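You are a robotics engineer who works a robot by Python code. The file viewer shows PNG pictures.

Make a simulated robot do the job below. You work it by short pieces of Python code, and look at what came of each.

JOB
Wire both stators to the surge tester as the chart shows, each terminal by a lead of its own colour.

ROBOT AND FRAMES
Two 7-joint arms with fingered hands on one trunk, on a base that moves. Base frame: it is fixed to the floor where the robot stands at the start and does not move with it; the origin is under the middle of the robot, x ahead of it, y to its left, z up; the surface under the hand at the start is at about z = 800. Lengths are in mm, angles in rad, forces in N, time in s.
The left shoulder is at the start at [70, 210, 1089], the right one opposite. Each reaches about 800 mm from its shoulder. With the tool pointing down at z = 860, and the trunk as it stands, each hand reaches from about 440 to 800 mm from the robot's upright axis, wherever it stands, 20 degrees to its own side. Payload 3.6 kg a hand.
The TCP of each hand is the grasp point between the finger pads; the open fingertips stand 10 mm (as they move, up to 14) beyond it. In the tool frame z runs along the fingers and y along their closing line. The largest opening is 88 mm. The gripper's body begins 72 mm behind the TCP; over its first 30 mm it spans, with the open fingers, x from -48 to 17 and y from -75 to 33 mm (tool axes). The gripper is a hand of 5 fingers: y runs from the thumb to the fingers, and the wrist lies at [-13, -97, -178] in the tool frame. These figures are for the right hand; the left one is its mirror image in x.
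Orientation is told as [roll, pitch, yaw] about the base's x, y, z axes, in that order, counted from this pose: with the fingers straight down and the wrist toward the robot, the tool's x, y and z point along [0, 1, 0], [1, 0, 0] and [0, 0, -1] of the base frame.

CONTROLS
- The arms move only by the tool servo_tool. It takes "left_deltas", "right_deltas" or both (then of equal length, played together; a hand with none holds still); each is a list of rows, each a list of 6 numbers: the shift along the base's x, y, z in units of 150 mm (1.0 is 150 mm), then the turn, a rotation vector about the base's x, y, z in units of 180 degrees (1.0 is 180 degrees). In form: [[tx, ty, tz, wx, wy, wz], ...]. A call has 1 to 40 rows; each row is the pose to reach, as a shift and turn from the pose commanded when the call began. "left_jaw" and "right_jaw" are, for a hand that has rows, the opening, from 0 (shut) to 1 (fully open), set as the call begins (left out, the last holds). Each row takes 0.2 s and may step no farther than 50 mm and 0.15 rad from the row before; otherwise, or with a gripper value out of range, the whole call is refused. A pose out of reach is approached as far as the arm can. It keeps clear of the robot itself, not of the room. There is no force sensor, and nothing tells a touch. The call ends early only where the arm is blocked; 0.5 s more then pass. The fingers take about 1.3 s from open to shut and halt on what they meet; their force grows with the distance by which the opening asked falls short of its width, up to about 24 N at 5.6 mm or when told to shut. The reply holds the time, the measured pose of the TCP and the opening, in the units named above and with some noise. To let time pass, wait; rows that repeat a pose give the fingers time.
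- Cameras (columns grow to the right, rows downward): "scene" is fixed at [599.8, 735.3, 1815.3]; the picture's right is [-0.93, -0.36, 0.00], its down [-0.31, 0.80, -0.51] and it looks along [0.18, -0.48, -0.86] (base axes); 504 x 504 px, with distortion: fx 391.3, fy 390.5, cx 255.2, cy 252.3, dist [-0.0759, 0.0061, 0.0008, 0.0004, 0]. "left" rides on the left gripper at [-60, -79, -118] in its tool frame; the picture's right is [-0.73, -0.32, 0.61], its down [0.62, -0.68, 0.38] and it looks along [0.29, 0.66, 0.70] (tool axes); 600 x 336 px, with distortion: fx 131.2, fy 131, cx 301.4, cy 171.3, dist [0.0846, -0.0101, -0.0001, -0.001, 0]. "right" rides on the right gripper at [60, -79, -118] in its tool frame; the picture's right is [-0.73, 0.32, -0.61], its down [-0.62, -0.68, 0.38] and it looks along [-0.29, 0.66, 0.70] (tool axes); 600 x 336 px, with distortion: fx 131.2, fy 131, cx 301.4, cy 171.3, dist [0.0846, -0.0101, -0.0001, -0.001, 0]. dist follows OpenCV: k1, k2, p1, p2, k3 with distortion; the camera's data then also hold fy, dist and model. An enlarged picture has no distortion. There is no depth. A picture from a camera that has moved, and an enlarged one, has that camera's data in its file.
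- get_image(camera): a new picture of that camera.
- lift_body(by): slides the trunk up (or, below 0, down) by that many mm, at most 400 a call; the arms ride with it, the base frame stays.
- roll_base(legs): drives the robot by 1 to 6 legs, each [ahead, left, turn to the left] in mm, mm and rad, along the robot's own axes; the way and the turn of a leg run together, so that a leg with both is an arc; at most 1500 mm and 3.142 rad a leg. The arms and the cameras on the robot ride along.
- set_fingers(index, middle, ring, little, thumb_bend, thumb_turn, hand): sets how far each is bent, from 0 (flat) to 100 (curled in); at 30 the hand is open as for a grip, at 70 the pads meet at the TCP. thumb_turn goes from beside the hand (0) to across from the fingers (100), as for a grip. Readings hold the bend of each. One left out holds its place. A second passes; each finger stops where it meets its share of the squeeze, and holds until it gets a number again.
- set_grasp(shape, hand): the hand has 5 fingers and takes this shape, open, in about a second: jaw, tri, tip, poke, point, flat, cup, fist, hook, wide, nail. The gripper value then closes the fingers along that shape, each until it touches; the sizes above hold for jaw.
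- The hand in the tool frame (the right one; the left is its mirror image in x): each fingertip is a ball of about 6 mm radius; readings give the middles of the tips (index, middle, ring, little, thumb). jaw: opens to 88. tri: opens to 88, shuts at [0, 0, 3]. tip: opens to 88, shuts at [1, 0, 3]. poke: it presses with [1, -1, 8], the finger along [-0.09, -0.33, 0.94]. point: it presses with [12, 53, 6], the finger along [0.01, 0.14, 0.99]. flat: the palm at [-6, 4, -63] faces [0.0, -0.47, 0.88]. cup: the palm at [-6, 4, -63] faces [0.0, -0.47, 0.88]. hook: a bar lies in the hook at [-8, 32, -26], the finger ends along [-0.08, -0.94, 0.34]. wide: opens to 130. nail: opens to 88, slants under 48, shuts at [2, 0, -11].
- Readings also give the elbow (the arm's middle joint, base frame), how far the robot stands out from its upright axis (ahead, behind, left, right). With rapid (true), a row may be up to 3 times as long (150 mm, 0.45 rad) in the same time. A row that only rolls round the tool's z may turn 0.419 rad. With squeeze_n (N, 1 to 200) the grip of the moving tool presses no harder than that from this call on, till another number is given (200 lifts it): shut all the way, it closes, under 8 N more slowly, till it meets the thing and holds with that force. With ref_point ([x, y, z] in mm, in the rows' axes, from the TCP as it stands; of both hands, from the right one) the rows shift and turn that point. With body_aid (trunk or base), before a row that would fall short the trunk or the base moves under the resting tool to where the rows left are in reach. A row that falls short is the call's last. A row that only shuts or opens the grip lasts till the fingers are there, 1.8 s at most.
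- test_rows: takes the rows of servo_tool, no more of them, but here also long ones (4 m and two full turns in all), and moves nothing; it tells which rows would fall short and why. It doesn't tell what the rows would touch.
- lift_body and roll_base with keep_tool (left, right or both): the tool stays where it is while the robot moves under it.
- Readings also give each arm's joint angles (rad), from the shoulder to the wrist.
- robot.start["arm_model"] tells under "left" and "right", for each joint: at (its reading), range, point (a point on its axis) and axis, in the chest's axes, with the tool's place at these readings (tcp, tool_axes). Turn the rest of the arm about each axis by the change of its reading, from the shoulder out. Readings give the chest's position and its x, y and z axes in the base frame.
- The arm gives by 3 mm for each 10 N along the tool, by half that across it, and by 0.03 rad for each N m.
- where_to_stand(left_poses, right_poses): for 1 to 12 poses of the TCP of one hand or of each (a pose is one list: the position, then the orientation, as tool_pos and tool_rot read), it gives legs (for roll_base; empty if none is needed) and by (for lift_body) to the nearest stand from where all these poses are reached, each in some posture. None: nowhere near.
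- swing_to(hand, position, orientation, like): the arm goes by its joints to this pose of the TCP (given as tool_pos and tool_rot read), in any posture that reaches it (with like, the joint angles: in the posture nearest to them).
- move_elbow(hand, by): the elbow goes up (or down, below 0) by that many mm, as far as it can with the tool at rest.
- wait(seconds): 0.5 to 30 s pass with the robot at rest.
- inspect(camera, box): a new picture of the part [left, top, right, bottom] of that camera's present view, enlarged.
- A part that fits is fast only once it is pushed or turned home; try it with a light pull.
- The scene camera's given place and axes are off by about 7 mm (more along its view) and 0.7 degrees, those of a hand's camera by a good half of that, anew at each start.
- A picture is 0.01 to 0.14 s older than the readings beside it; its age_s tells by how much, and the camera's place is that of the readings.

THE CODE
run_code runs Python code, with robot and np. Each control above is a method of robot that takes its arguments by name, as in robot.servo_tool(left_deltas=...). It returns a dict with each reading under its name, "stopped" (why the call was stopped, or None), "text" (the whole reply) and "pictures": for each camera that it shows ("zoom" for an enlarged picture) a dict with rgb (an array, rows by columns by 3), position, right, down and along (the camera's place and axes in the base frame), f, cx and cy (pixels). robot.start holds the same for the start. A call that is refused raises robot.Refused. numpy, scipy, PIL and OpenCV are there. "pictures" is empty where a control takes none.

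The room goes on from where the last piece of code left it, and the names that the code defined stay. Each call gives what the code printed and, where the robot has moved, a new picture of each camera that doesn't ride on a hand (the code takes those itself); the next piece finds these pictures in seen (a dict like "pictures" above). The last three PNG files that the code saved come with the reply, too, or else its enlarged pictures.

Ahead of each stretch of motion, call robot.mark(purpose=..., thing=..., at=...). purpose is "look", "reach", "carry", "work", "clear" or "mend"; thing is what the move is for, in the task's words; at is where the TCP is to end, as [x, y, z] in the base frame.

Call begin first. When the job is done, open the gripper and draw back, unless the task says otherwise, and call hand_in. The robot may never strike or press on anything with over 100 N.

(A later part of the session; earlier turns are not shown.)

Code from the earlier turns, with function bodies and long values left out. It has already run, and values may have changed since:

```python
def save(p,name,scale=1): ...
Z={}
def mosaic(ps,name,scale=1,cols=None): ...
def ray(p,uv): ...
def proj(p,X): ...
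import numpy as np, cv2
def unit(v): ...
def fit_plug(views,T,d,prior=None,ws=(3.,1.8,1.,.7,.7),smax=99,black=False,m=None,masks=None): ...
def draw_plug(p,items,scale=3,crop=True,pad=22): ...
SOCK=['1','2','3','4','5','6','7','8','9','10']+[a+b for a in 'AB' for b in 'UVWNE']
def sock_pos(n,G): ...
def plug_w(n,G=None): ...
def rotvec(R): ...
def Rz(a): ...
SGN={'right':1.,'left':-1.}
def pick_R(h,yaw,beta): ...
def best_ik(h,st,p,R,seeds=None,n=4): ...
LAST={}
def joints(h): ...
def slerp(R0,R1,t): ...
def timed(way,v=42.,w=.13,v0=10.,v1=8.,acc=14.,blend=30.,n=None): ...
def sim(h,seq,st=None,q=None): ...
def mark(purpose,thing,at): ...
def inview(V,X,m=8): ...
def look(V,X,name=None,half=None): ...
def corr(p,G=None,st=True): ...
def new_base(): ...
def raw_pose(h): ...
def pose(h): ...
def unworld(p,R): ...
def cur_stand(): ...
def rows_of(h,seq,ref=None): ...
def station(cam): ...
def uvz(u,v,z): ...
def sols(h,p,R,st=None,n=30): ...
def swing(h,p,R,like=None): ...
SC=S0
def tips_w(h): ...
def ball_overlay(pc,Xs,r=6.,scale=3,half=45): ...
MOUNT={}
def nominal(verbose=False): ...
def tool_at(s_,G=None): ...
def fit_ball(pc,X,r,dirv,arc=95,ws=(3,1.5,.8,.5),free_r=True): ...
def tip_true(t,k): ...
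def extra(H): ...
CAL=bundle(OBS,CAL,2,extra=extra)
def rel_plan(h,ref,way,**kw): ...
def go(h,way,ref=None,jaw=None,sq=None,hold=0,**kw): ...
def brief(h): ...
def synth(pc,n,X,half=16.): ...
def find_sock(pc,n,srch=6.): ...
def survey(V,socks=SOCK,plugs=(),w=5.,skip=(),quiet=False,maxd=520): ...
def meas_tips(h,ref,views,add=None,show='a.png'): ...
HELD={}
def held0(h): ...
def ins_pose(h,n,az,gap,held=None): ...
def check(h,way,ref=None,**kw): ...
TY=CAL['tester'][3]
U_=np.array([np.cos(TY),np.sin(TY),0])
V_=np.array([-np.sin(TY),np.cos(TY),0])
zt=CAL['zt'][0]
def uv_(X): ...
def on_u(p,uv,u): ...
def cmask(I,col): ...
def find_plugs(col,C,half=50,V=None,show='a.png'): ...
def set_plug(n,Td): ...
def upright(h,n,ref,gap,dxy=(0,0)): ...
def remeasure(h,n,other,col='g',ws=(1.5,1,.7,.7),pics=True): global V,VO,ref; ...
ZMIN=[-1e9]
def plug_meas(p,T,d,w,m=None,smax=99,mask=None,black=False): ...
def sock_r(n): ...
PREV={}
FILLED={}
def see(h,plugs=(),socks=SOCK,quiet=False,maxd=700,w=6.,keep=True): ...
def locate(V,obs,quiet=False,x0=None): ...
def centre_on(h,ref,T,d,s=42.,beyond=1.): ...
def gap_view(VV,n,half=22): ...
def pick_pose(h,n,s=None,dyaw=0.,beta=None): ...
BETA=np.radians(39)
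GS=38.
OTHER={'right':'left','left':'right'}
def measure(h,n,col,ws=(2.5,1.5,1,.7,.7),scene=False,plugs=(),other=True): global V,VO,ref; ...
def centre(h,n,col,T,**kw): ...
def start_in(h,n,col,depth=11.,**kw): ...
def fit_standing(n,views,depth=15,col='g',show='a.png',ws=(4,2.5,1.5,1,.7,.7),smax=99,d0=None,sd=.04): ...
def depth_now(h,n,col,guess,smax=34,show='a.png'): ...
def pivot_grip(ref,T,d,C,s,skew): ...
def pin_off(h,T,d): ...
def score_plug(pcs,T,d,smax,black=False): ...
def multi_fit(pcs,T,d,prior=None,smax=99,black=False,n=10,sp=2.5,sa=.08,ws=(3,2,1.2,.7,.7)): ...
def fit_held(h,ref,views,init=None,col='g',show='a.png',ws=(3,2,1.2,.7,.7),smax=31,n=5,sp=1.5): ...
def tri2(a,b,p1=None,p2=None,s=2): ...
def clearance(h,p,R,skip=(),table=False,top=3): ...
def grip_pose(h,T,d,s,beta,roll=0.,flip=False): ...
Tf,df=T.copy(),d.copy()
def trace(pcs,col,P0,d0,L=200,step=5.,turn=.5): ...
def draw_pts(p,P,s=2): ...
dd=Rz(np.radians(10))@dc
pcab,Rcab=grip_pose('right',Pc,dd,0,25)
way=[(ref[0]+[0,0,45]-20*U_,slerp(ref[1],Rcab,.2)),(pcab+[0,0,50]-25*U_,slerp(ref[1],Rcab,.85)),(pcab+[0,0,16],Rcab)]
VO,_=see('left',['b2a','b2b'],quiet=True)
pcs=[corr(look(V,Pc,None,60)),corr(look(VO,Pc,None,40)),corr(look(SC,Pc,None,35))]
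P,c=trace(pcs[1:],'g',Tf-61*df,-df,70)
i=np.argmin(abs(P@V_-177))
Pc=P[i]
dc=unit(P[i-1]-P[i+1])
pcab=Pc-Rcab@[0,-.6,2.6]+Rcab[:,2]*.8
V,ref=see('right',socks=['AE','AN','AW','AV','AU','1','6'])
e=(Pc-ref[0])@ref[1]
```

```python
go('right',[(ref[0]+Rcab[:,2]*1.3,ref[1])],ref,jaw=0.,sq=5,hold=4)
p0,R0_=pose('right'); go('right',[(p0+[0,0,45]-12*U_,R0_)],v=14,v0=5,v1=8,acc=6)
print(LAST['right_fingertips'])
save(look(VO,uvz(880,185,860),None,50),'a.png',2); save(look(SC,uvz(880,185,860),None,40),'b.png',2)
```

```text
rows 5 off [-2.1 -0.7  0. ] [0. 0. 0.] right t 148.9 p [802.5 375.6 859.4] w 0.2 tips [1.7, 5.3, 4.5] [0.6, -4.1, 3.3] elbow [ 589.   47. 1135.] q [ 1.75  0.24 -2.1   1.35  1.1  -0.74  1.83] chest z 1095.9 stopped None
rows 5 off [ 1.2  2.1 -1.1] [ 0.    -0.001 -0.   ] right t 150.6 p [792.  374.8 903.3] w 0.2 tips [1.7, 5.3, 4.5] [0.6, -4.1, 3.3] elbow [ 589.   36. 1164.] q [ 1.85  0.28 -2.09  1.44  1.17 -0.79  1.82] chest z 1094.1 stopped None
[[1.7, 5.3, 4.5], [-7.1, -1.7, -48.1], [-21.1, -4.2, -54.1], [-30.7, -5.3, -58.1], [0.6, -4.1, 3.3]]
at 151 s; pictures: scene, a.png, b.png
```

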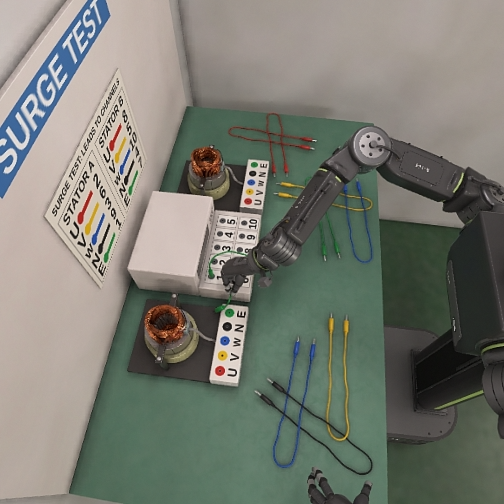

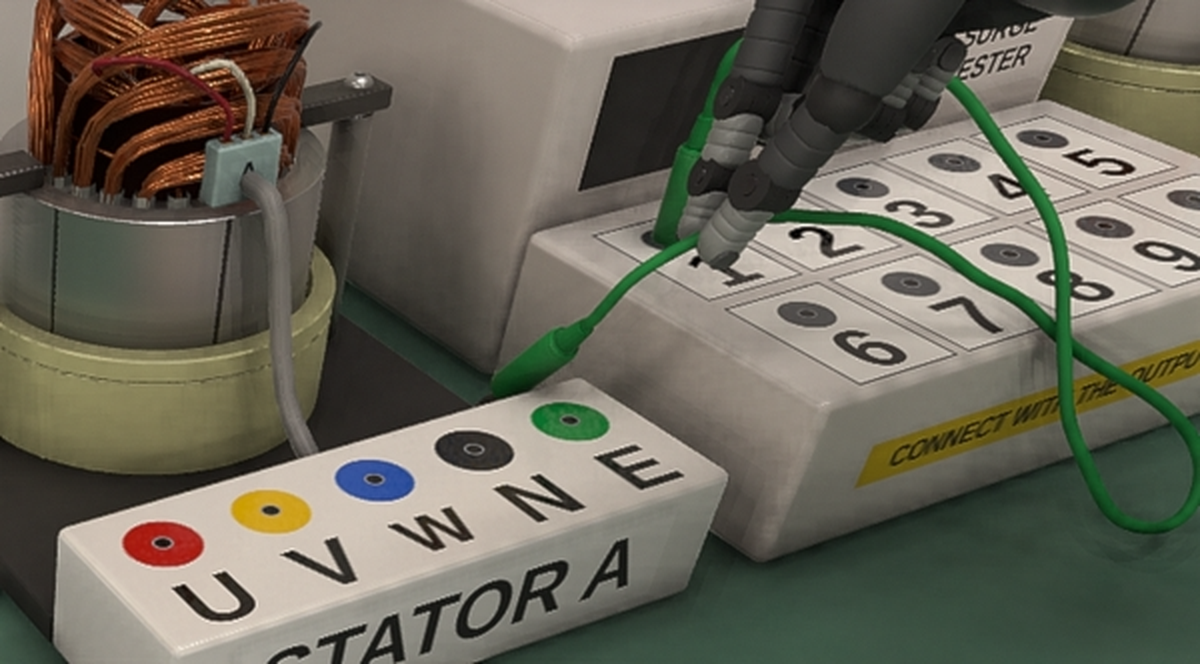

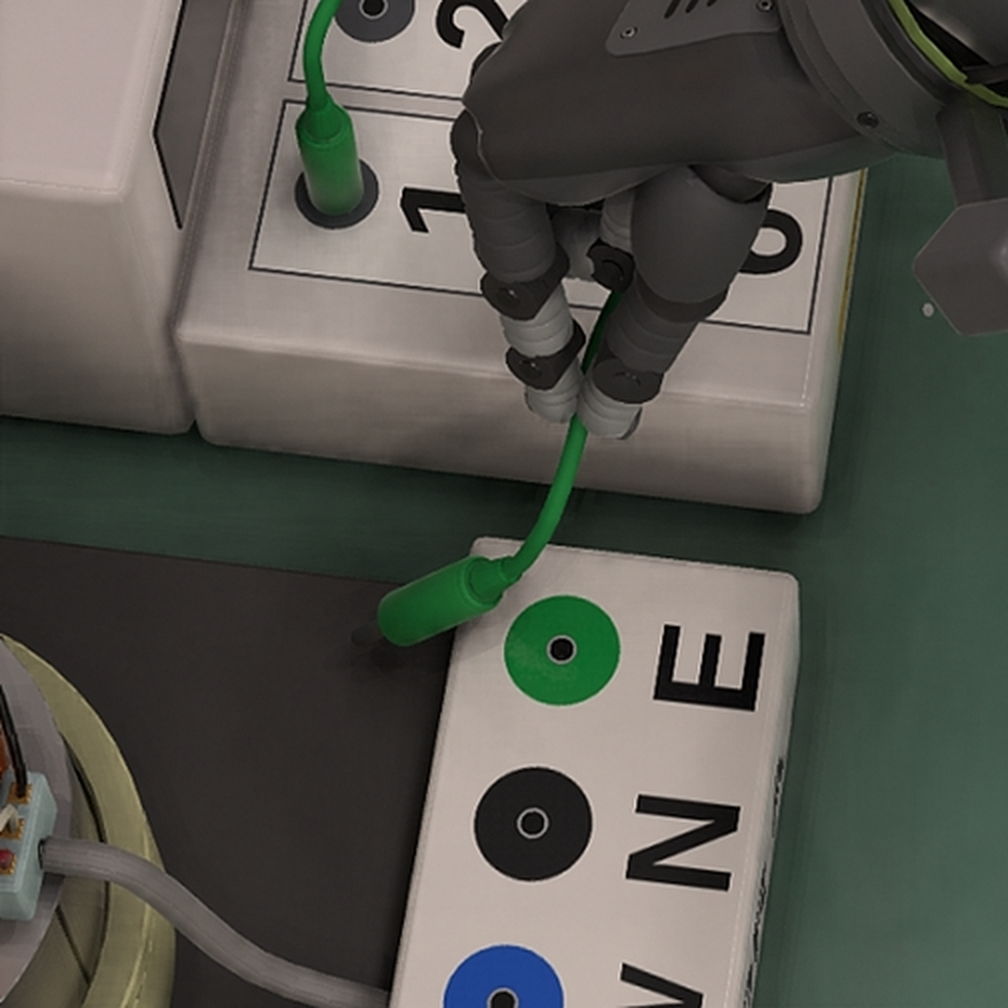

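```python
Rl_=pick_R('right',TY+np.radians(92),np.radians(25)); p0,R0_=pose('right')
way=[(p0+[0,0,48]-20*U_,R0_),(uvz(745,165,zt+150),slerp(R0_,Rl_,.8)),(uvz(728,150,zt+85),Rl_),(uvz(728,95,zt+17),Rl_)]
mark('mend','green lead, fallen plug laid on the mat',way[-1][0])
if check('right',way,v=26):
    go('right',way,v=26,v0=8,v1=4,acc=8)
save(look(VO,uvz(740,185,820),None,60),'a.png',2); save(look(SC,uvz(760,150,820),None,60),'b.png',2); print(LAST['right_fingertips'])
```

```text
13 {'err': 0.0, 'margin': 0.49, 'end': 0.52, 'elbow_min': 1068, 'q': [1.49, 0.82, -1.9, 1.99, 0.66, -0.73, 1.73]} every row is in reach
rows 14 off [ 0.9 -1.5 -0.5] [-0.001 -0.004 -0.003] right t 153.8 p [685.5 263.7 812.8] w 0.2 tips [1.6, 5.0, 3.9] [0.6, -4.1, 3.3] elbow [ 562. -104. 1112.] q [ 1.71  0.75 -2.16  2.01  0.59 -0.64  1.96] chest z 1093.0 stopped None
[[1.6, 5.0, 3.9], [-7.1, -1.7, -48.1], [-21.1, -4.2, -54.1], [-30.7, -5.3, -58.1], [0.6, -4.1, 3.3]]
at 154 s; pictures: scene, a.png, b.png
```

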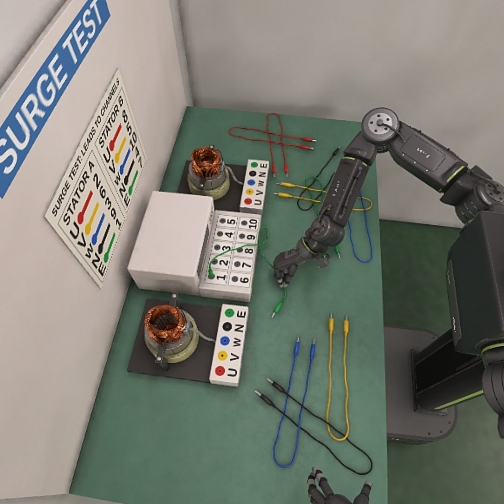

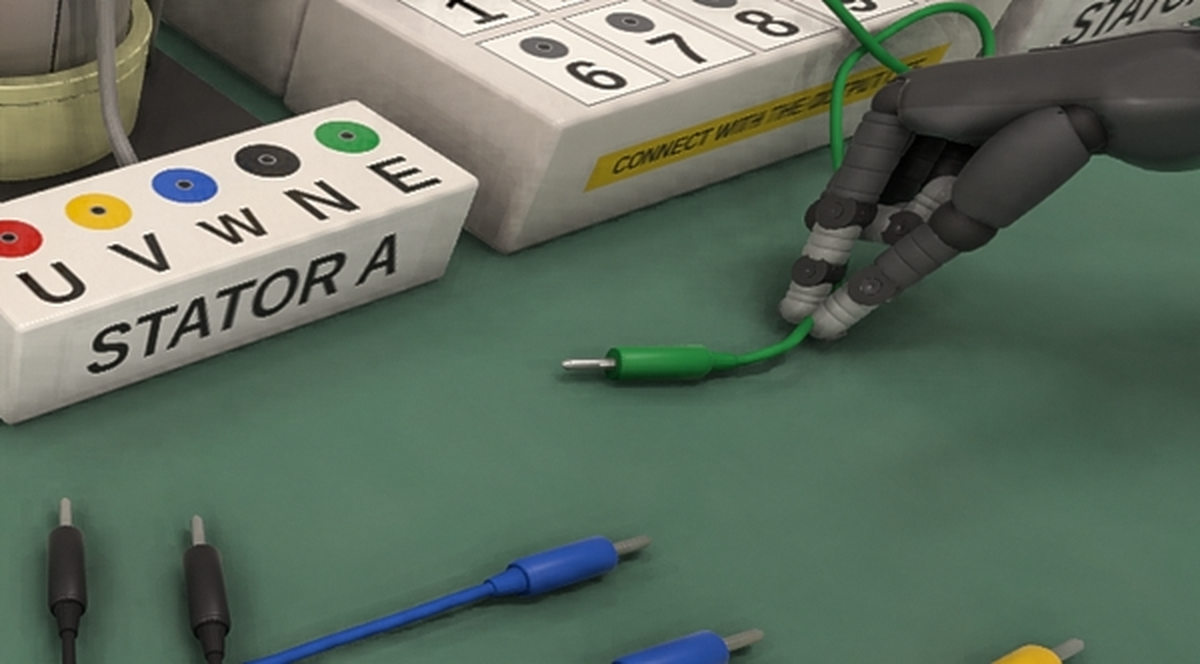

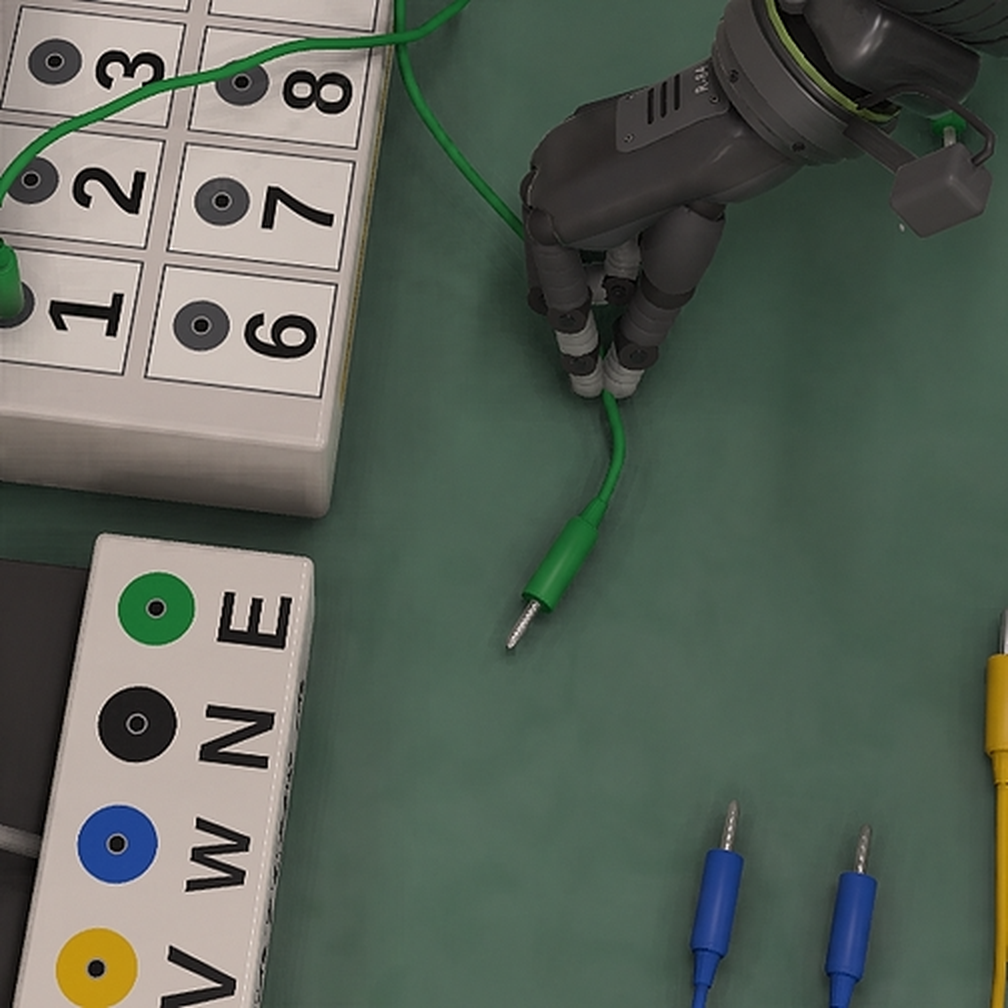

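```python
lib=r'''
def shoot(h,centre=None,nshots=3,plugs=(),half=48,socks=SOCK,maxd=750):
    V=station(h); st=V['station']; CAL['st:'+st]=PREV.get(h,np.zeros(6)).copy(); Vc=corr(V); shots=[]; done=set(); cp=Vc['position']
    vis=[n for n in socks for X in [sock_pos(n,CAL)] if inview(Vc,X) and np.linalg.norm(X-cp)<maxd and (cp-X)[2]/np.linalg.norm(X-cp)>.13 and not self_hidden(V,X)]
    def add(nm,X,hf):
        pc=corr(look(V,X,nm,hf)); ms=[m for m in vis if m not in done and inview(pc,sock_pos(m,CAL),32)]; done.update(ms); shots.append((nm,ms))
    if centre is not None: add(st+'_c',centre,half); V['main']=st+'_c'
    for k in range(nshots):
        rest=[n for n in vis if n not in done]
        if not rest: break
        U=np.array([proj(Vc,sock_pos(n,CAL)) for n in rest]); W=np.array([(.5 if n in FILLED else 1)/np.linalg.norm(sock_pos(n,CAL)-cp)**.7 for n in rest])
        C=[(a+b)/2 for a in U for b in U]; sc=[W[(abs(U-c)<[44,20]).all(1)].sum() for c in C]; c=C[int(np.argmax(sc))]; o,d=ray(Vc,c); add('%s_k%d'%(st,k),o+200*d,58)
    pl=[]
    for n in plugs:
        T0,d0=plug_w(n)
        if inview(Vc,T0-30*d0,15): nm='%s_%s'%(st,n); look(V,T0-30*d0,nm,55); pl.append((nm,n))
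    V['shots']=shots; V['pl']=pl; return V
HANDPOLY=np.array([[600,125],[500,143],[440,163],[345,138],[325,150],[303,185],[302,205],[315,222],[350,212],[365,225],[390,250],[395,290],[425,336],[600,336]],np.float32)
def self_hidden(V,X):
    u=proj(corr(V),X); u=u if V['cam']=='right' else np.array([602-u[0],u[1]])
    return cv2.pointPolygonTest(HANDPOLY,(float(u[0]),float(u[1])),True)>-3
def solve(V,quiet=True,w=6.):
    h=V['cam']; k='st:'+V['station']; x0=CAL[k].copy(); obs=[]
    for ps in (0,1):
        new=[]
        for nm,ms in V['shots']:
            pc=corr(Z[nm])
            for m in ms:
                try: f=find_sock(pc,m,w if ps==0 or not obs else 2.)
                except Exception: f=None
                if not f: continue
                if ps==0 and f[1]>.68 and f[2]>=40 and f[4]<6: new.append((nm,m,f[0],1.))
                if ps==1 and f[1]>(.5 if m in FILLED else .62) and f[2]>=(36 if m in FILLED else 44) and abs(f[3]-1)<.06 and f[4]<3.5: new.append((nm,m,f[0],.45 if f[2]>55 else .8))
        for nm,n in V['pl']:
            T0,d0=plug_w(n); pc=corr(Z[nm])
            try: T,d,q=fit_plug([pc],T0,d0,lambda T,d:np.r_[(T-T0)/3,(d-d0)/.01],ws=(3.5,2.2,1.5,1.,.7) if ps==0 else (1.5,1.,.7),black=n[0]=='k')
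            except Exception: continue
            if q[0][1]>.55*q[0][2] and q[0][2]>70 and np.linalg.norm(d-d0)<.04: new+=[(nm,(n,s_),proj(pc,T-s_*d),1.3) for s_ in (10,40)]
        if new: obs=new
        ref=locate(V,obs,quiet or ps==0,x0)
    V['saw']=sorted({o[1] if isinstance(o[1],str) else o[1][0] for o in V.get('obs',[])})
    if not quiet: print('  ',V['station'],'saw',*V['saw'])
    if len(V.get('obs',[]))>=4: PREV[h]=CAL[k].copy()
    V['ref']=ref; return ref
def guess(h):
    p,R=pose(h); x=PREV.get(h,np.zeros(6)); return p+x[:3]+np.cross(x[3:],-R@MOUNT[h][0]),R
class Lost(Exception): pass
def tipgap(h): t=LAST[h+'_fingertips']; return t[0][1]-t[4][1]
def fit_in_hand(h,ref,pcs,col,smax=31,n=4,sp=1.5,show='a.png',init=None):
    p,R=ref; Tt,dt=init or HELD.get(h) or held0(h); T0,d0=p+R@Tt,R@dt; tp=LAST[h+'_fingertips']; C=p+R@np.array([0,(tp[0][1]+tp[4][1])/2,3.])
    def prior(T,d):
        e=np.cross(C-T,d); return np.r_[(T-T0)/15,(d-d0)/.4,(e@np.cross(R[:,1],d))/1.,(e@R[:,1])/4]
    T,d,q=multi_fit(pcs,T0,d0,prior,smax,col=='k',n,sp,.05)
    if q[0]<.5*len(pcs):
        r2=multi_fit(pcs,T0,d0,prior,smax,col=='k',12,3.5,.12)
        if r2[2][0]>q[0]: T,d,q=r2
    Tt,dt=(T-p)@R,d@R; s=(Tt-[0,0,3])@dt; c=Tt-s*dt-[0,0,3]; be=np.arctan2(dt[2],SGN[h]*dt[0]); out=-SGN[h]*c[0]*np.sin(be)+c[2]*np.cos(be)
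    print('  held: beta %.1f skew %.1f s %.1f out %.1f y %.1f gap %.1f'%(np.degrees(be),np.degrees(np.arcsin(dt[1])),s,out,c[1],tipgap(h)),q)
    if show: mosaic([draw_plug(pc,[(T,d)],2,pad=45)[:660,:900] for pc in pcs],show)
    HELD[h]=(Tt,dt); return T,d,q[0]/len(pcs)
def measure(h,n,col,other=True,scene=False,oplugs=(),n_start=4):
    global V,VO,ref
    if tipgap(h)<14: raise Lost('pinch is empty')
    p,R=guess(h); Tt,dt=HELD[h]; X=p+R@(Tt-16*dt); V=shoot(h,X,2); ps=[Z[V['main']]]
    if other: VO=shoot(OTHER[h],X,1,oplugs,half=50); ps.append(Z[VO['main']])
    if scene: ps.append(look(SC,X,None,35))
    ref=solve(V)
    if other: solve(VO)
    S=sock_pos(n,CAL); ZMIN[0]=S[2]+.7
    try: T,d,sc=fit_in_hand(h,ref,[corr(p) for p in ps],col,n=n_start)
    finally: ZMIN[0]=-1e9
    print('  tip-socket',(T-S).round(2),'tilt',np.degrees(d[:2]).round(1),'sd',V.get('sd',np.zeros(3)).round(2),V['saw'],VO['saw'] if other else '','t',LAST['time_s'])
    if sc<.42: raise Lost('poor fit')
    return T,d
'''
open('lib14.py','w').write(lib); exec(lib)
p0,R0_=pose('right'); mark('mend','green lead, let go of the cable',p0+[0,0,35])
go('right',[(p0,R0_),(p0+[0,0,32]+35*V_,pick_R('right',TY+np.radians(82),np.radians(33)))],jaw=.27,v0=2,acc=8,v1=4)
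F=find_plugs('g',uvz(740,180,0),show='a.png')
```

```text
rows 6 off [-0.9  0.1  1.3] [-0.002  0.005  0.001] right t 155.7 p [676.3 297.8 846.1] w 24.9 tips [-0.8, 18.4, 3.6] [-0.2, -18.6, 3.6] elbow [ 566.  -98. 1101.] q [ 1.66  0.73 -2.02  2.08  0.53 -0.81  2.21] chest z 1092.6 stopped None
0 tip [684.6 367.8 802.3] u,v 752 195 yaw rel 61.9 [(0.5, 135, 138)]
at 156 s; pictures: scene, a.png
```

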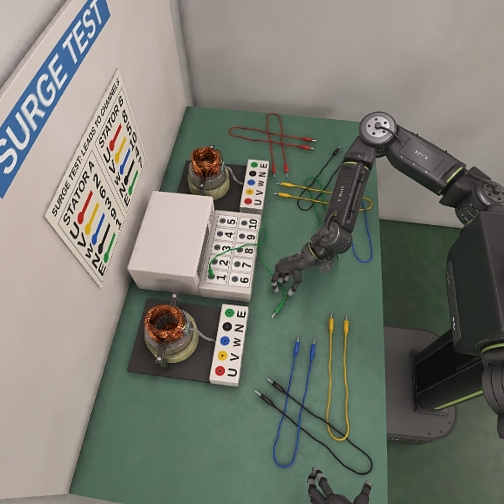

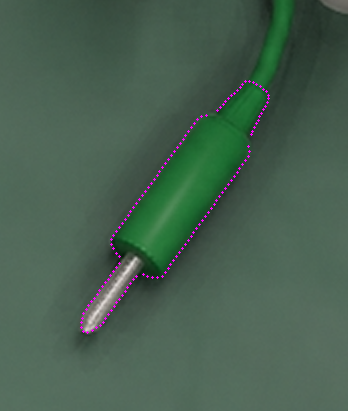

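```python
import inspect as _i, glob, os
import re
set_plug('g2a_4',F[0])
p=robot.get_image(camera='scene')['pictures']['scene']
z=robot.inspect(camera='scene',box=[110,90,400,380])['pictures']['zoom']; save(z,'a.png',2)
VR=station('right'); VL=station('left'); mosaic([VR,VL],'b.png',1.6,1)
for h in('right','left'): brief(h)
pp,Rp=pick_pose('right','g2a_4'); print(pp,uv_(pp),clearance('right',pp,Rp)); print(held0('right'),held0('left'))
import dis
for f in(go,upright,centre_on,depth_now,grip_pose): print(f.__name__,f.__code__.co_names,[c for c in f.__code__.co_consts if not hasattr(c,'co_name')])
```

```text
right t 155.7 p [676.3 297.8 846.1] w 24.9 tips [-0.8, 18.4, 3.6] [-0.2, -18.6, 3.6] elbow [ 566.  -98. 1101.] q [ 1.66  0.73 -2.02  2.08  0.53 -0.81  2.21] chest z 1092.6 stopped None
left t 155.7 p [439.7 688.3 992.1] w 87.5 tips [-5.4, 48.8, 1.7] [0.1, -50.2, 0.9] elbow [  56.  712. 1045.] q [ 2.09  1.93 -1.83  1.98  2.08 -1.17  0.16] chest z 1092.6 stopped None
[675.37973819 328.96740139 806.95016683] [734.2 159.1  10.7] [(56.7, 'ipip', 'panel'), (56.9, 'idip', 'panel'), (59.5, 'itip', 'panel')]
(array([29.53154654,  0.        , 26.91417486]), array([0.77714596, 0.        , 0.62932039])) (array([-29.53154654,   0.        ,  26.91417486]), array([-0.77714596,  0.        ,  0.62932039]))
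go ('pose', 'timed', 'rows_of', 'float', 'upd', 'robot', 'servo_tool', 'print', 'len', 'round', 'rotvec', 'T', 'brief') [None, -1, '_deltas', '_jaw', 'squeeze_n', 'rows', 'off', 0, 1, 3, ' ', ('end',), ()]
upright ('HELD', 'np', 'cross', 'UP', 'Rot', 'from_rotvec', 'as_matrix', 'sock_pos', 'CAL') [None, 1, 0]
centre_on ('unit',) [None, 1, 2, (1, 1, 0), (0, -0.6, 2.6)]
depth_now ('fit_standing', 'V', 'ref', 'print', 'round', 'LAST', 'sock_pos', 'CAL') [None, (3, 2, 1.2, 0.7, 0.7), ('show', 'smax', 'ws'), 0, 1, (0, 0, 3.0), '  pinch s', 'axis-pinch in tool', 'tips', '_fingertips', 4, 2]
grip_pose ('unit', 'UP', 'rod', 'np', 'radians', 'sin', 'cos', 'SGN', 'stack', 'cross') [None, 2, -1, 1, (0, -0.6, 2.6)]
at 156 s; pictures: a.png, b.png
```

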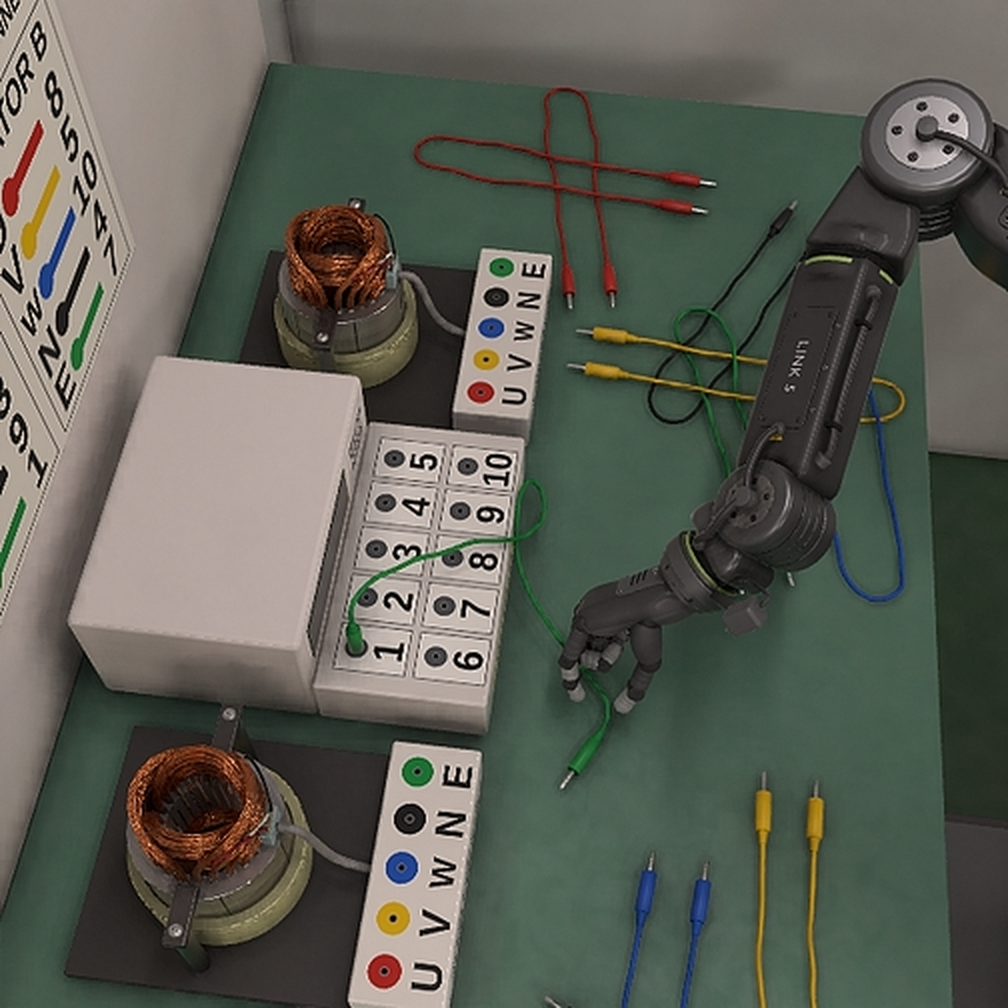

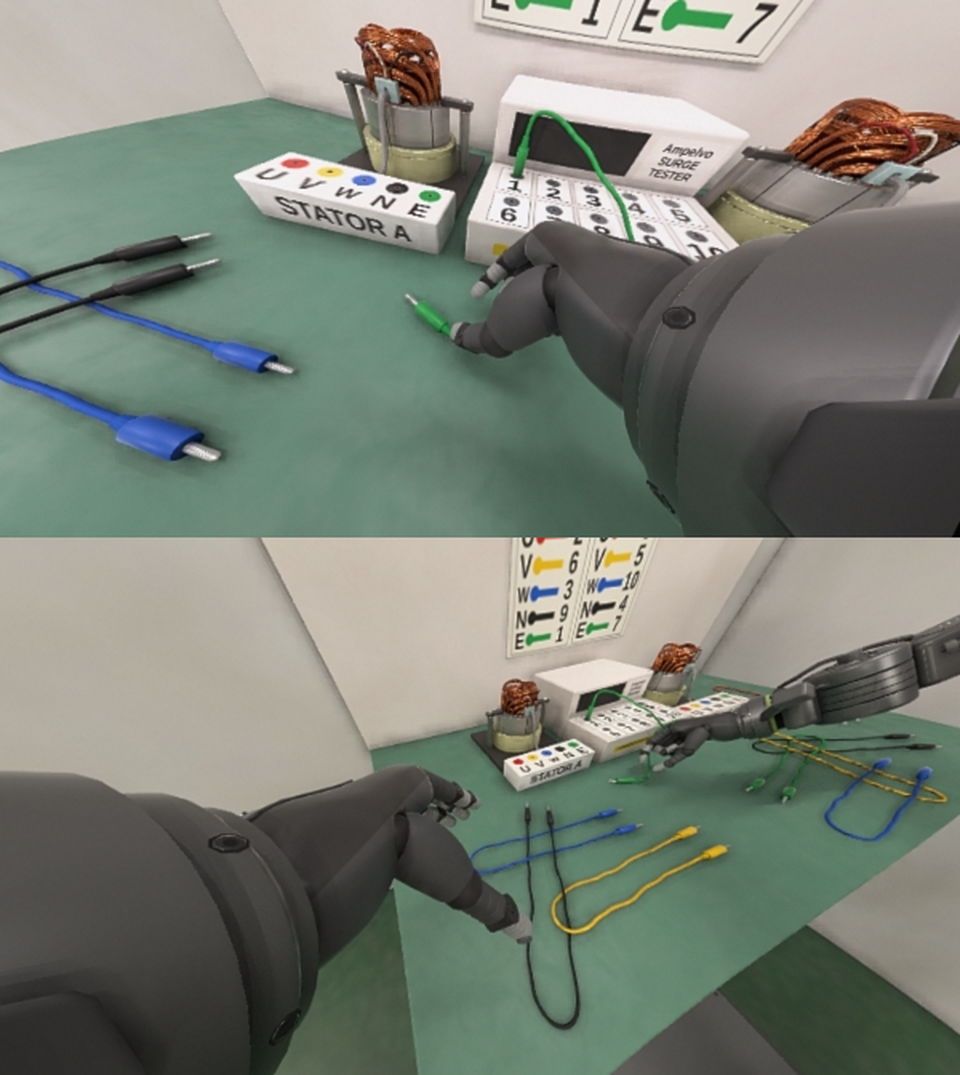

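```python
open('lib15.py','w').write('''
def fixplug(h,n,col,scene=True,show='a.png',nshots=3,plugs=()):
    # locate hand h, refit lying plug n from its camera (+scene)
    global V,ref
    T0,d0=plug_w(n); V=shoot(h,T0-30*d0,nshots,plugs,half=50); ref=solve(V,False); pcs=[corr(Z[V['main']])]
    if scene: pcs.append(corr(look(SC,T0-30*d0,None,35)))
    z=CAL['zt'][0]+6.05
    pr=lambda T,d:np.r_[(T-T0)[:2]/8,(T[2]-30*d[2]-z)/1.,(d-d0)[:2]/.15,d[2]/.02]
    T,d,q=multi_fit(pcs,T0,d0,pr,99,col=='k',4,1.5,.03)
    print('  lying',n,'moved',(T-T0).round(1),'mid z',round(T[2]-34*d[2]-z,2),'dyaw',round(np.degrees(np.cross(d0,d)[2]),1),'slope',round(d[2],3),q)
    if show: mosaic([draw_plug(pc,[(T,d)],2,pad=40)[:660,:800] for pc in pcs],show)
    return T,d
def pick_at(h,T,d,s=None,dyaw=0.,beta=None,dz=-.3):
    pg=T-(s or GS)*d; R=pick_R(h,np.arctan2(d[1],d[0])+np.radians(dyaw),beta or BETA); p=pg-R@[0,-.5,3.]; p[2]=pg[2]-6.05+10.7+dz; return p,R
''')
exec(open('lib15.py').read())
HELD.pop('right',None)
T,d=fixplug('right','g2a_4','g')
pp,Rp=pick_at('right',T,d)
way=[(pp+[0,0,9],Rp)]
check('right',way,ref)
ph,Rh=ins_pose('right','AE',10,7,(lambda b:(np.array([38*np.cos(b),0,3+38*np.sin(b)]),np.array([np.cos(b),0,np.sin(b)])))(np.radians(33)))
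print(uv_(ph),clearance('right',ph-[0,0,25],Rh))
```

```text
locate: true-reading [ 0.6  0.7 -3.3] [-0.003  -0.0002  0.0028] sd [0.09 0.13 0.21] res 0.2 0.6   R85 saw 1 10 2 3 4 5 6 7 8 9 AE AN AU AV AW
  lying g2a_4 moved [-0.  -0.   0.4] mid z -0.19 dyaw 0.2 slope 0.019 (1.48, [(0.77, 76, 122), (0.42, 138, 138)])
6 {'err': 0.0, 'margin': 0.19, 'end': 0.19, 'elbow_min': 1012, 'q': [1.29, 0.59, -1.76, 2.03, 0.28, -1.22, 2.48]} every row is in reach
[862.1 209.5  92.4] [(12.8, 'ttip', 'blkA'), (13.3, 'itip', 'blkA'), (18.2, 'tip_', 'panel')]
at 156 s; pictures: scene, a.png
```

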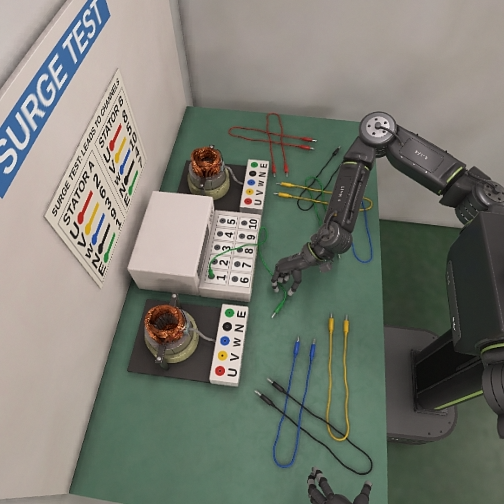

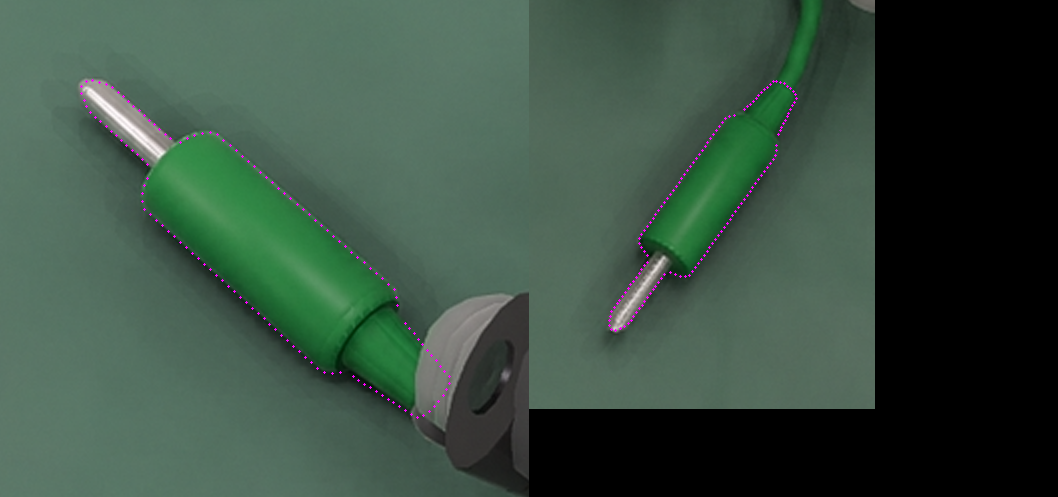

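```python
def heldb(h,b,s=38.,out=2.): 
    b=np.radians(b); d=np.array([SGN[h]*np.cos(b),0,np.sin(b)]); o=np.array([-SGN[h]*np.sin(b),0,np.cos(b)]); return np.array([0,-.3,3.])+s*d+out*o,d
def carry_way(h,p,R,ph,Rh,up=22,arc=70,back=35):
    mid=p+(ph-p)*.35; mid[2]=max(p[2]+arc,ph[2]-5); f=unit(np.r_[Rh[:2,2],0])
    return [(p+[0,0,up],R),(mid,slerp(R,Rh,.4)),(ph-back*f*.6+[0,0,16],slerp(R,Rh,.93)),(ph,Rh)]
ph,Rh=ins_pose('right','AE',10,7,heldb('right',34))
seq=timed([ref,(pp+[0,0,9],Rp),(pp,Rp)]+carry_way('right',pp,Rp,ph,Rh))
print(sim('right',seq))
mark('reach','green lead, second plug',pp)
go('right',[(pp+[0,0,8],Rp)],ref,jaw=.27,hold=1,v=25,v0=8,v1=4)
set_plug('g2a_4',(T,d)); T,d=fixplug('right','g2a_4','g',scene=False)
pp,Rp=pick_at('right',T,d); print('to go',(pp-ref[0]).round(1),rotvec(Rp@ref[1].T).round(3))
```

```text
{'err': np.float64(0.0), 'margin': np.float64(0.2), 'end': np.float64(0.42), 'elbow_min': 1031, 'q': array([ 1.74536364,  0.34138529, -2.14871541,  1.47768768, -0.01549687, -0.09928057,  0.69143088])}
rows 6 off [ 0.2 -1.6 -0.1] [ 0.003 -0.004  0.004] right t 157.1 p [674.9 326.7 817.6] w 24.9 tips [-0.8, 18.4, 3.6] [0.5, -18.1, 2.6] elbow [ 578.  -49. 1042.] q [ 1.44  0.57 -1.92  2.05  0.3  -1.2   2.62] chest z 1092.3 stopped None
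  locate: true-reading [ 1.5  2.5 -3.5] [-0.0021  0.0007  0.0037] sd [0.09 0.09 0.17] res 0.2 0.3   R86 saw 1 2 3 4 5 6 7 8 9 AE AN AV AW BE BN BU BV BW
  lying g2a_4 moved [ 0.5  0.1 -0.5] mid z -0.88 dyaw -0.2 slope 0.01 (0.47, [(0.35, 67, 89)])
to go [-0.8 -0.1 -8.4] [-0.004  0.004 -0.008]
at 157 s; pictures: scene, a.png
```

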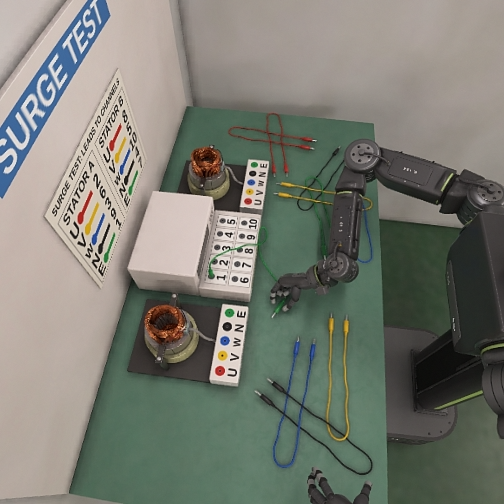

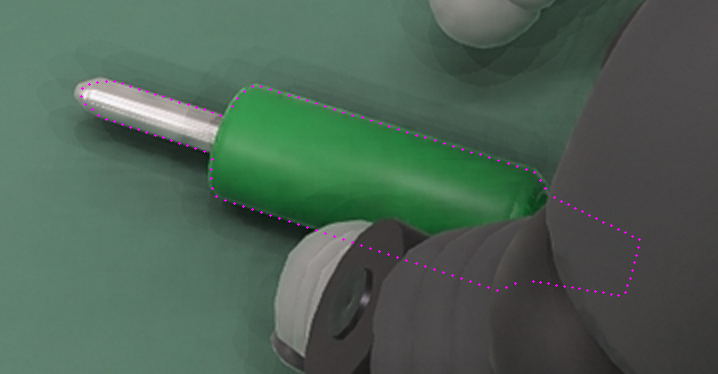

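```python
print(LAST['right_fingertips']); print({k:v for k,v in LAST.items() if 'right' in k and k not in('right_fingertips',)})
X=ref[0]
z1=look(SC,X,None,30); VL=station('left'); z2=look(VL,X,None,40); z3=look(V,X,None,70)
mosaic([z1,z2,z3],'a.png',1.2,2)
print(LAST['right_fingertips'])
```

```text
[[-0.8, 18.4, 3.6], [-7.2, -3.1, -40.4], [-20.4, -6.2, -46.6], [-30.2, -6.4, -51.9], [0.5, -18.1, 2.6]]
{'right_tool_pos': [674.4, 321.4, 817.6], 'right_tool_rot': [0.688, -0.003, -0.247], 'right_gripper_width': 24.9, 'right_shape': 'tip', 'right_bend': [59.0, 93.0, 95.0, 96.0, 59.0, 100.0], 'right_joint angles': [1.435, 0.567, -1.918, 2.049, 0.295, -1.197, 2.621], 'right_elbow': [577.8, -49.0, 1041.6], "right joints allow a turn about the tool's z of": [0.873, -1.396]}
[[-0.8, 18.4, 3.6], [-7.2, -3.1, -40.4], [-20.4, -6.2, -46.6], [-30.2, -6.4, -51.9], [0.5, -18.1, 2.6]]
at 157 s; pictures: a.png
```

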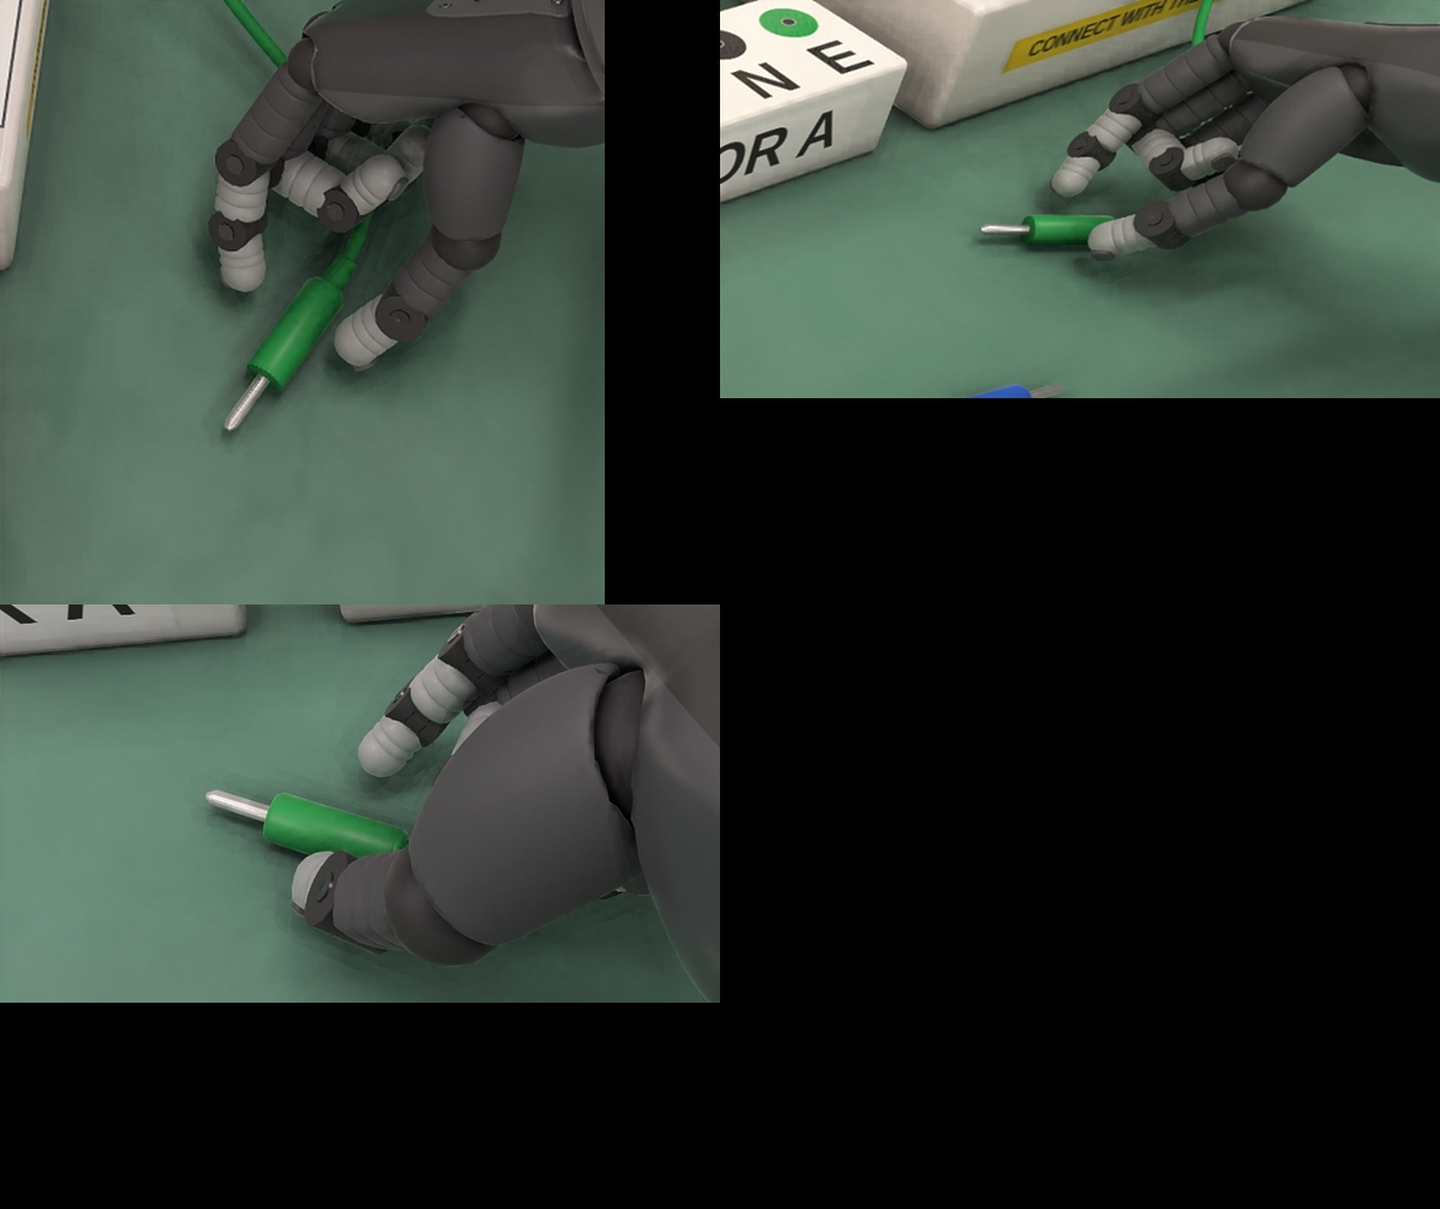

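```python
VO=shoot('left',ref[0],2,('b2a','y2a'),half=50); solve(VO,False)
o=meas_tips('right',ref,[V,VO,SC])
Tl,dl=plug_w('g2a_4'); print('plug in tool',((Tl-38*dl-ref[0])@ref[1]).round(1), 'tcp above table',ref[0][2]-CAL['zt'][0])
```

```text
locate: true-reading [-0.6  1.1  0. ] [ 0.0009 -0.0013 -0.0013] sd [0.69 0.48 0.64] res 0.1 0.6   L88 saw 2 6 7 8 AE AN AU AW b2a y2a
0 tool [-0.8 19.   2.8] read [-0.8, 18.4, 3.6] [0.4, 0.1, 0.3] above table 15.2
4 tool [  0.1 -19.1   2.1] read [0.5, -18.1, 2.6] [1.1, 1.1] above table 16.3
plug in tool [-6.4 -1.6 10. ] tcp above table 17.84022690842494
at 157 s; pictures: a.png
```

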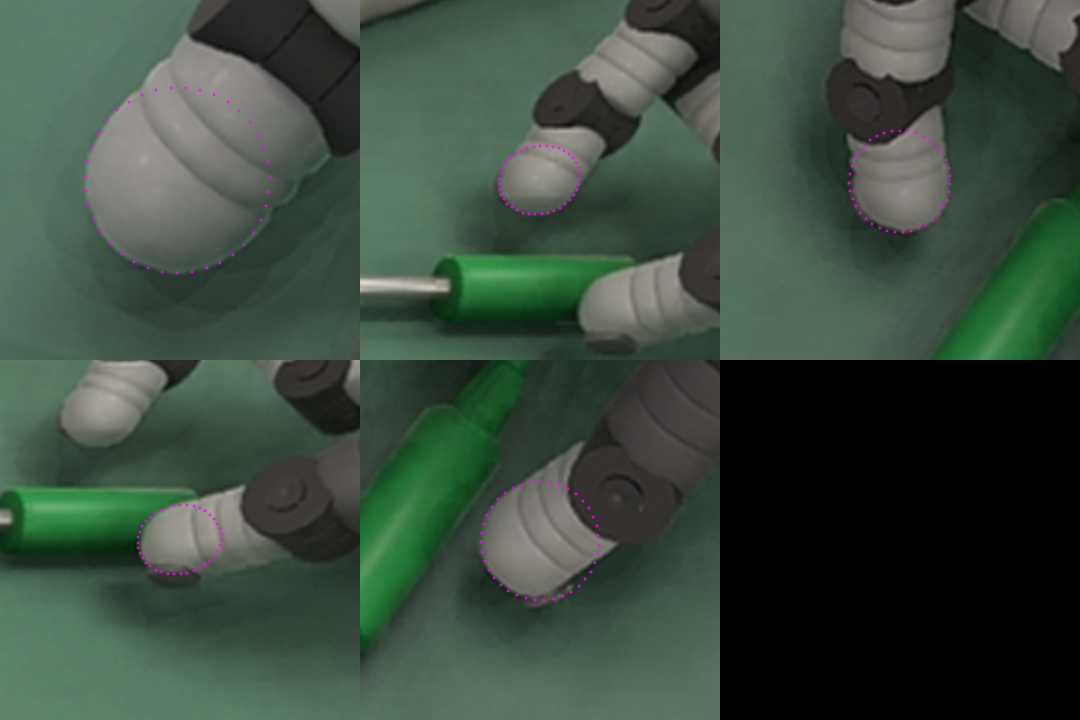

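```python
print(uv_(pp))
r=go('right',[(pp,Rp)],ref,hold=1,v=5,v0=4,v1=2)
V=shoot('right',pp,2); ref=solve(V,False); print('\nTCP above mat',round(ref[0][2]-CAL['zt'][0],2),'off',(ref[0]-pp).round(1))
```

```text
[734.5 159.2   9.5]
rows 3 off [-0.   1.6 -0.1] [ 0.002  0.003 -0.002] right t 157.8 p [674.1 328.2 809.1] w 24.9 tips [-0.8, 18.4, 3.6] [0.2, -17.8, 3.1] elbow [ 581.  -46. 1038.] q [ 1.42  0.56 -1.92  2.04  0.29 -1.2   2.63] chest z 1092.4 stopped None
  locate: true-reading [ 0.6  1.4 -2.6] [-0.0007 -0.      0.0015] sd [0.35 0.11 0.25] res 0.1 0.3   R89 saw 1 2 3 4 5 6 7 8 9 BE BN BV BW

TCP above mat 10.3 off [-0.9  0.5  0.8]
at 158 s; pictures: scene, 975_zoom.png, 976_zoom.png, 977_zoom.png
```

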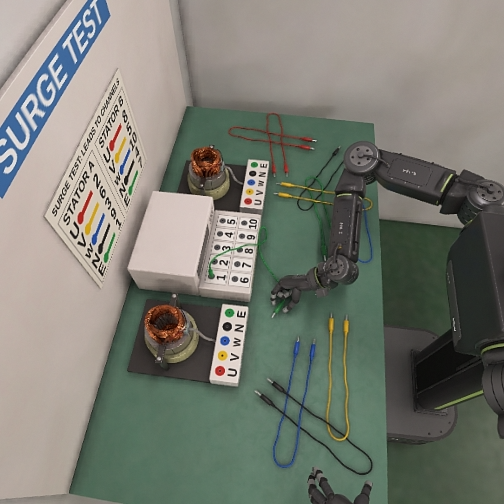

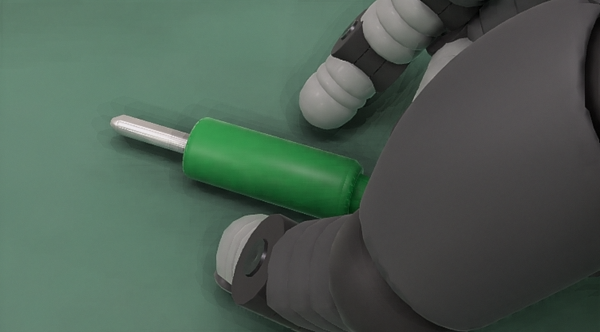

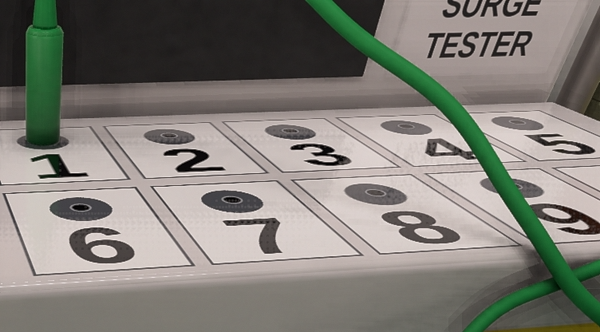

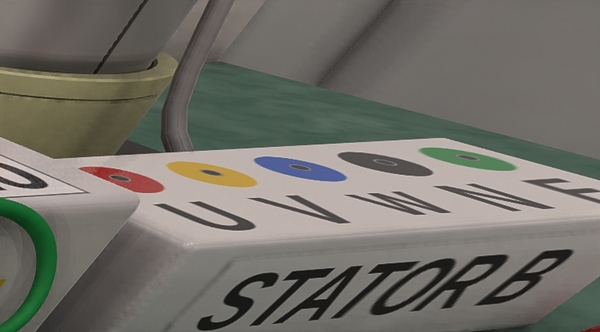

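```python
r=go('right',[(ref[0]+[0,0,.01],ref[1])],ref,jaw=0,sq=6)
g=tipgap('right'); print('gap',g)
if 16<g<27:
    HELD['right']=heldb('right',34)
    ph,Rh=ins_pose('right','AE',10,9)
    mark('carry','green lead, second plug, to stator A terminal E',ph-[0,0,26])
    go('right',carry_way('right',ref[0],ref[1],ph,Rh),ref,sq=2,v=36,w=.12,v0=6,acc=9,v1=3,hold=1)
    try: T,d=measure('right','AE','g',oplugs=('b2a',))
    except Lost as e: print('LOST',e)
```

```text
rows 1 off [-0.2 -0.7  0.9] [-0.001 -0.002 -0.   ] right t 158.7 p [673.9 327.5 810. ] w 9.8 tips [1.3, 11.5, 3.0] [1.4, -10.4, 3.1] elbow [ 578.  -45. 1041.] q [ 1.42  0.56 -1.92  2.04  0.29 -1.2   2.63] chest z 1092.4 stopped None
gap 21.9
rows 27 off [-2.4  0.1 -2. ] [-0. -0. -0.] right t 164.5 p [782.4 405.9 892.1] w 0.0 tips [1.4, 5.2, 3.5] [0.1, -3.7, 3.0] elbow [ 587.   22. 1150.] q [ 1.83  0.32 -2.25  1.52 -0.52 -0.13  1.28] chest z 1092.7 stopped None
LOST pinch is empty
at 165 s; pictures: scene
```

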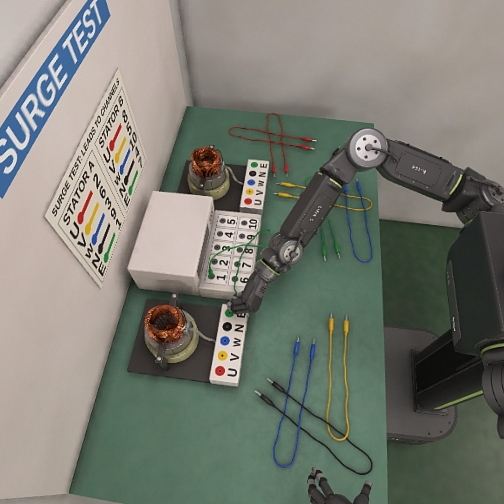

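```python
z=robot.inspect(camera='scene',box=[170,210,300,340])['pictures']['zoom']; save(z,'a.png',2)
VR=station('right'); VL=station('left'); z2=look(VL,sock_pos('AE',CAL),None,60); mosaic([VR,z2],'b.png',1.6,1)
```

```text
at 165 s; pictures: a.png, b.png
```

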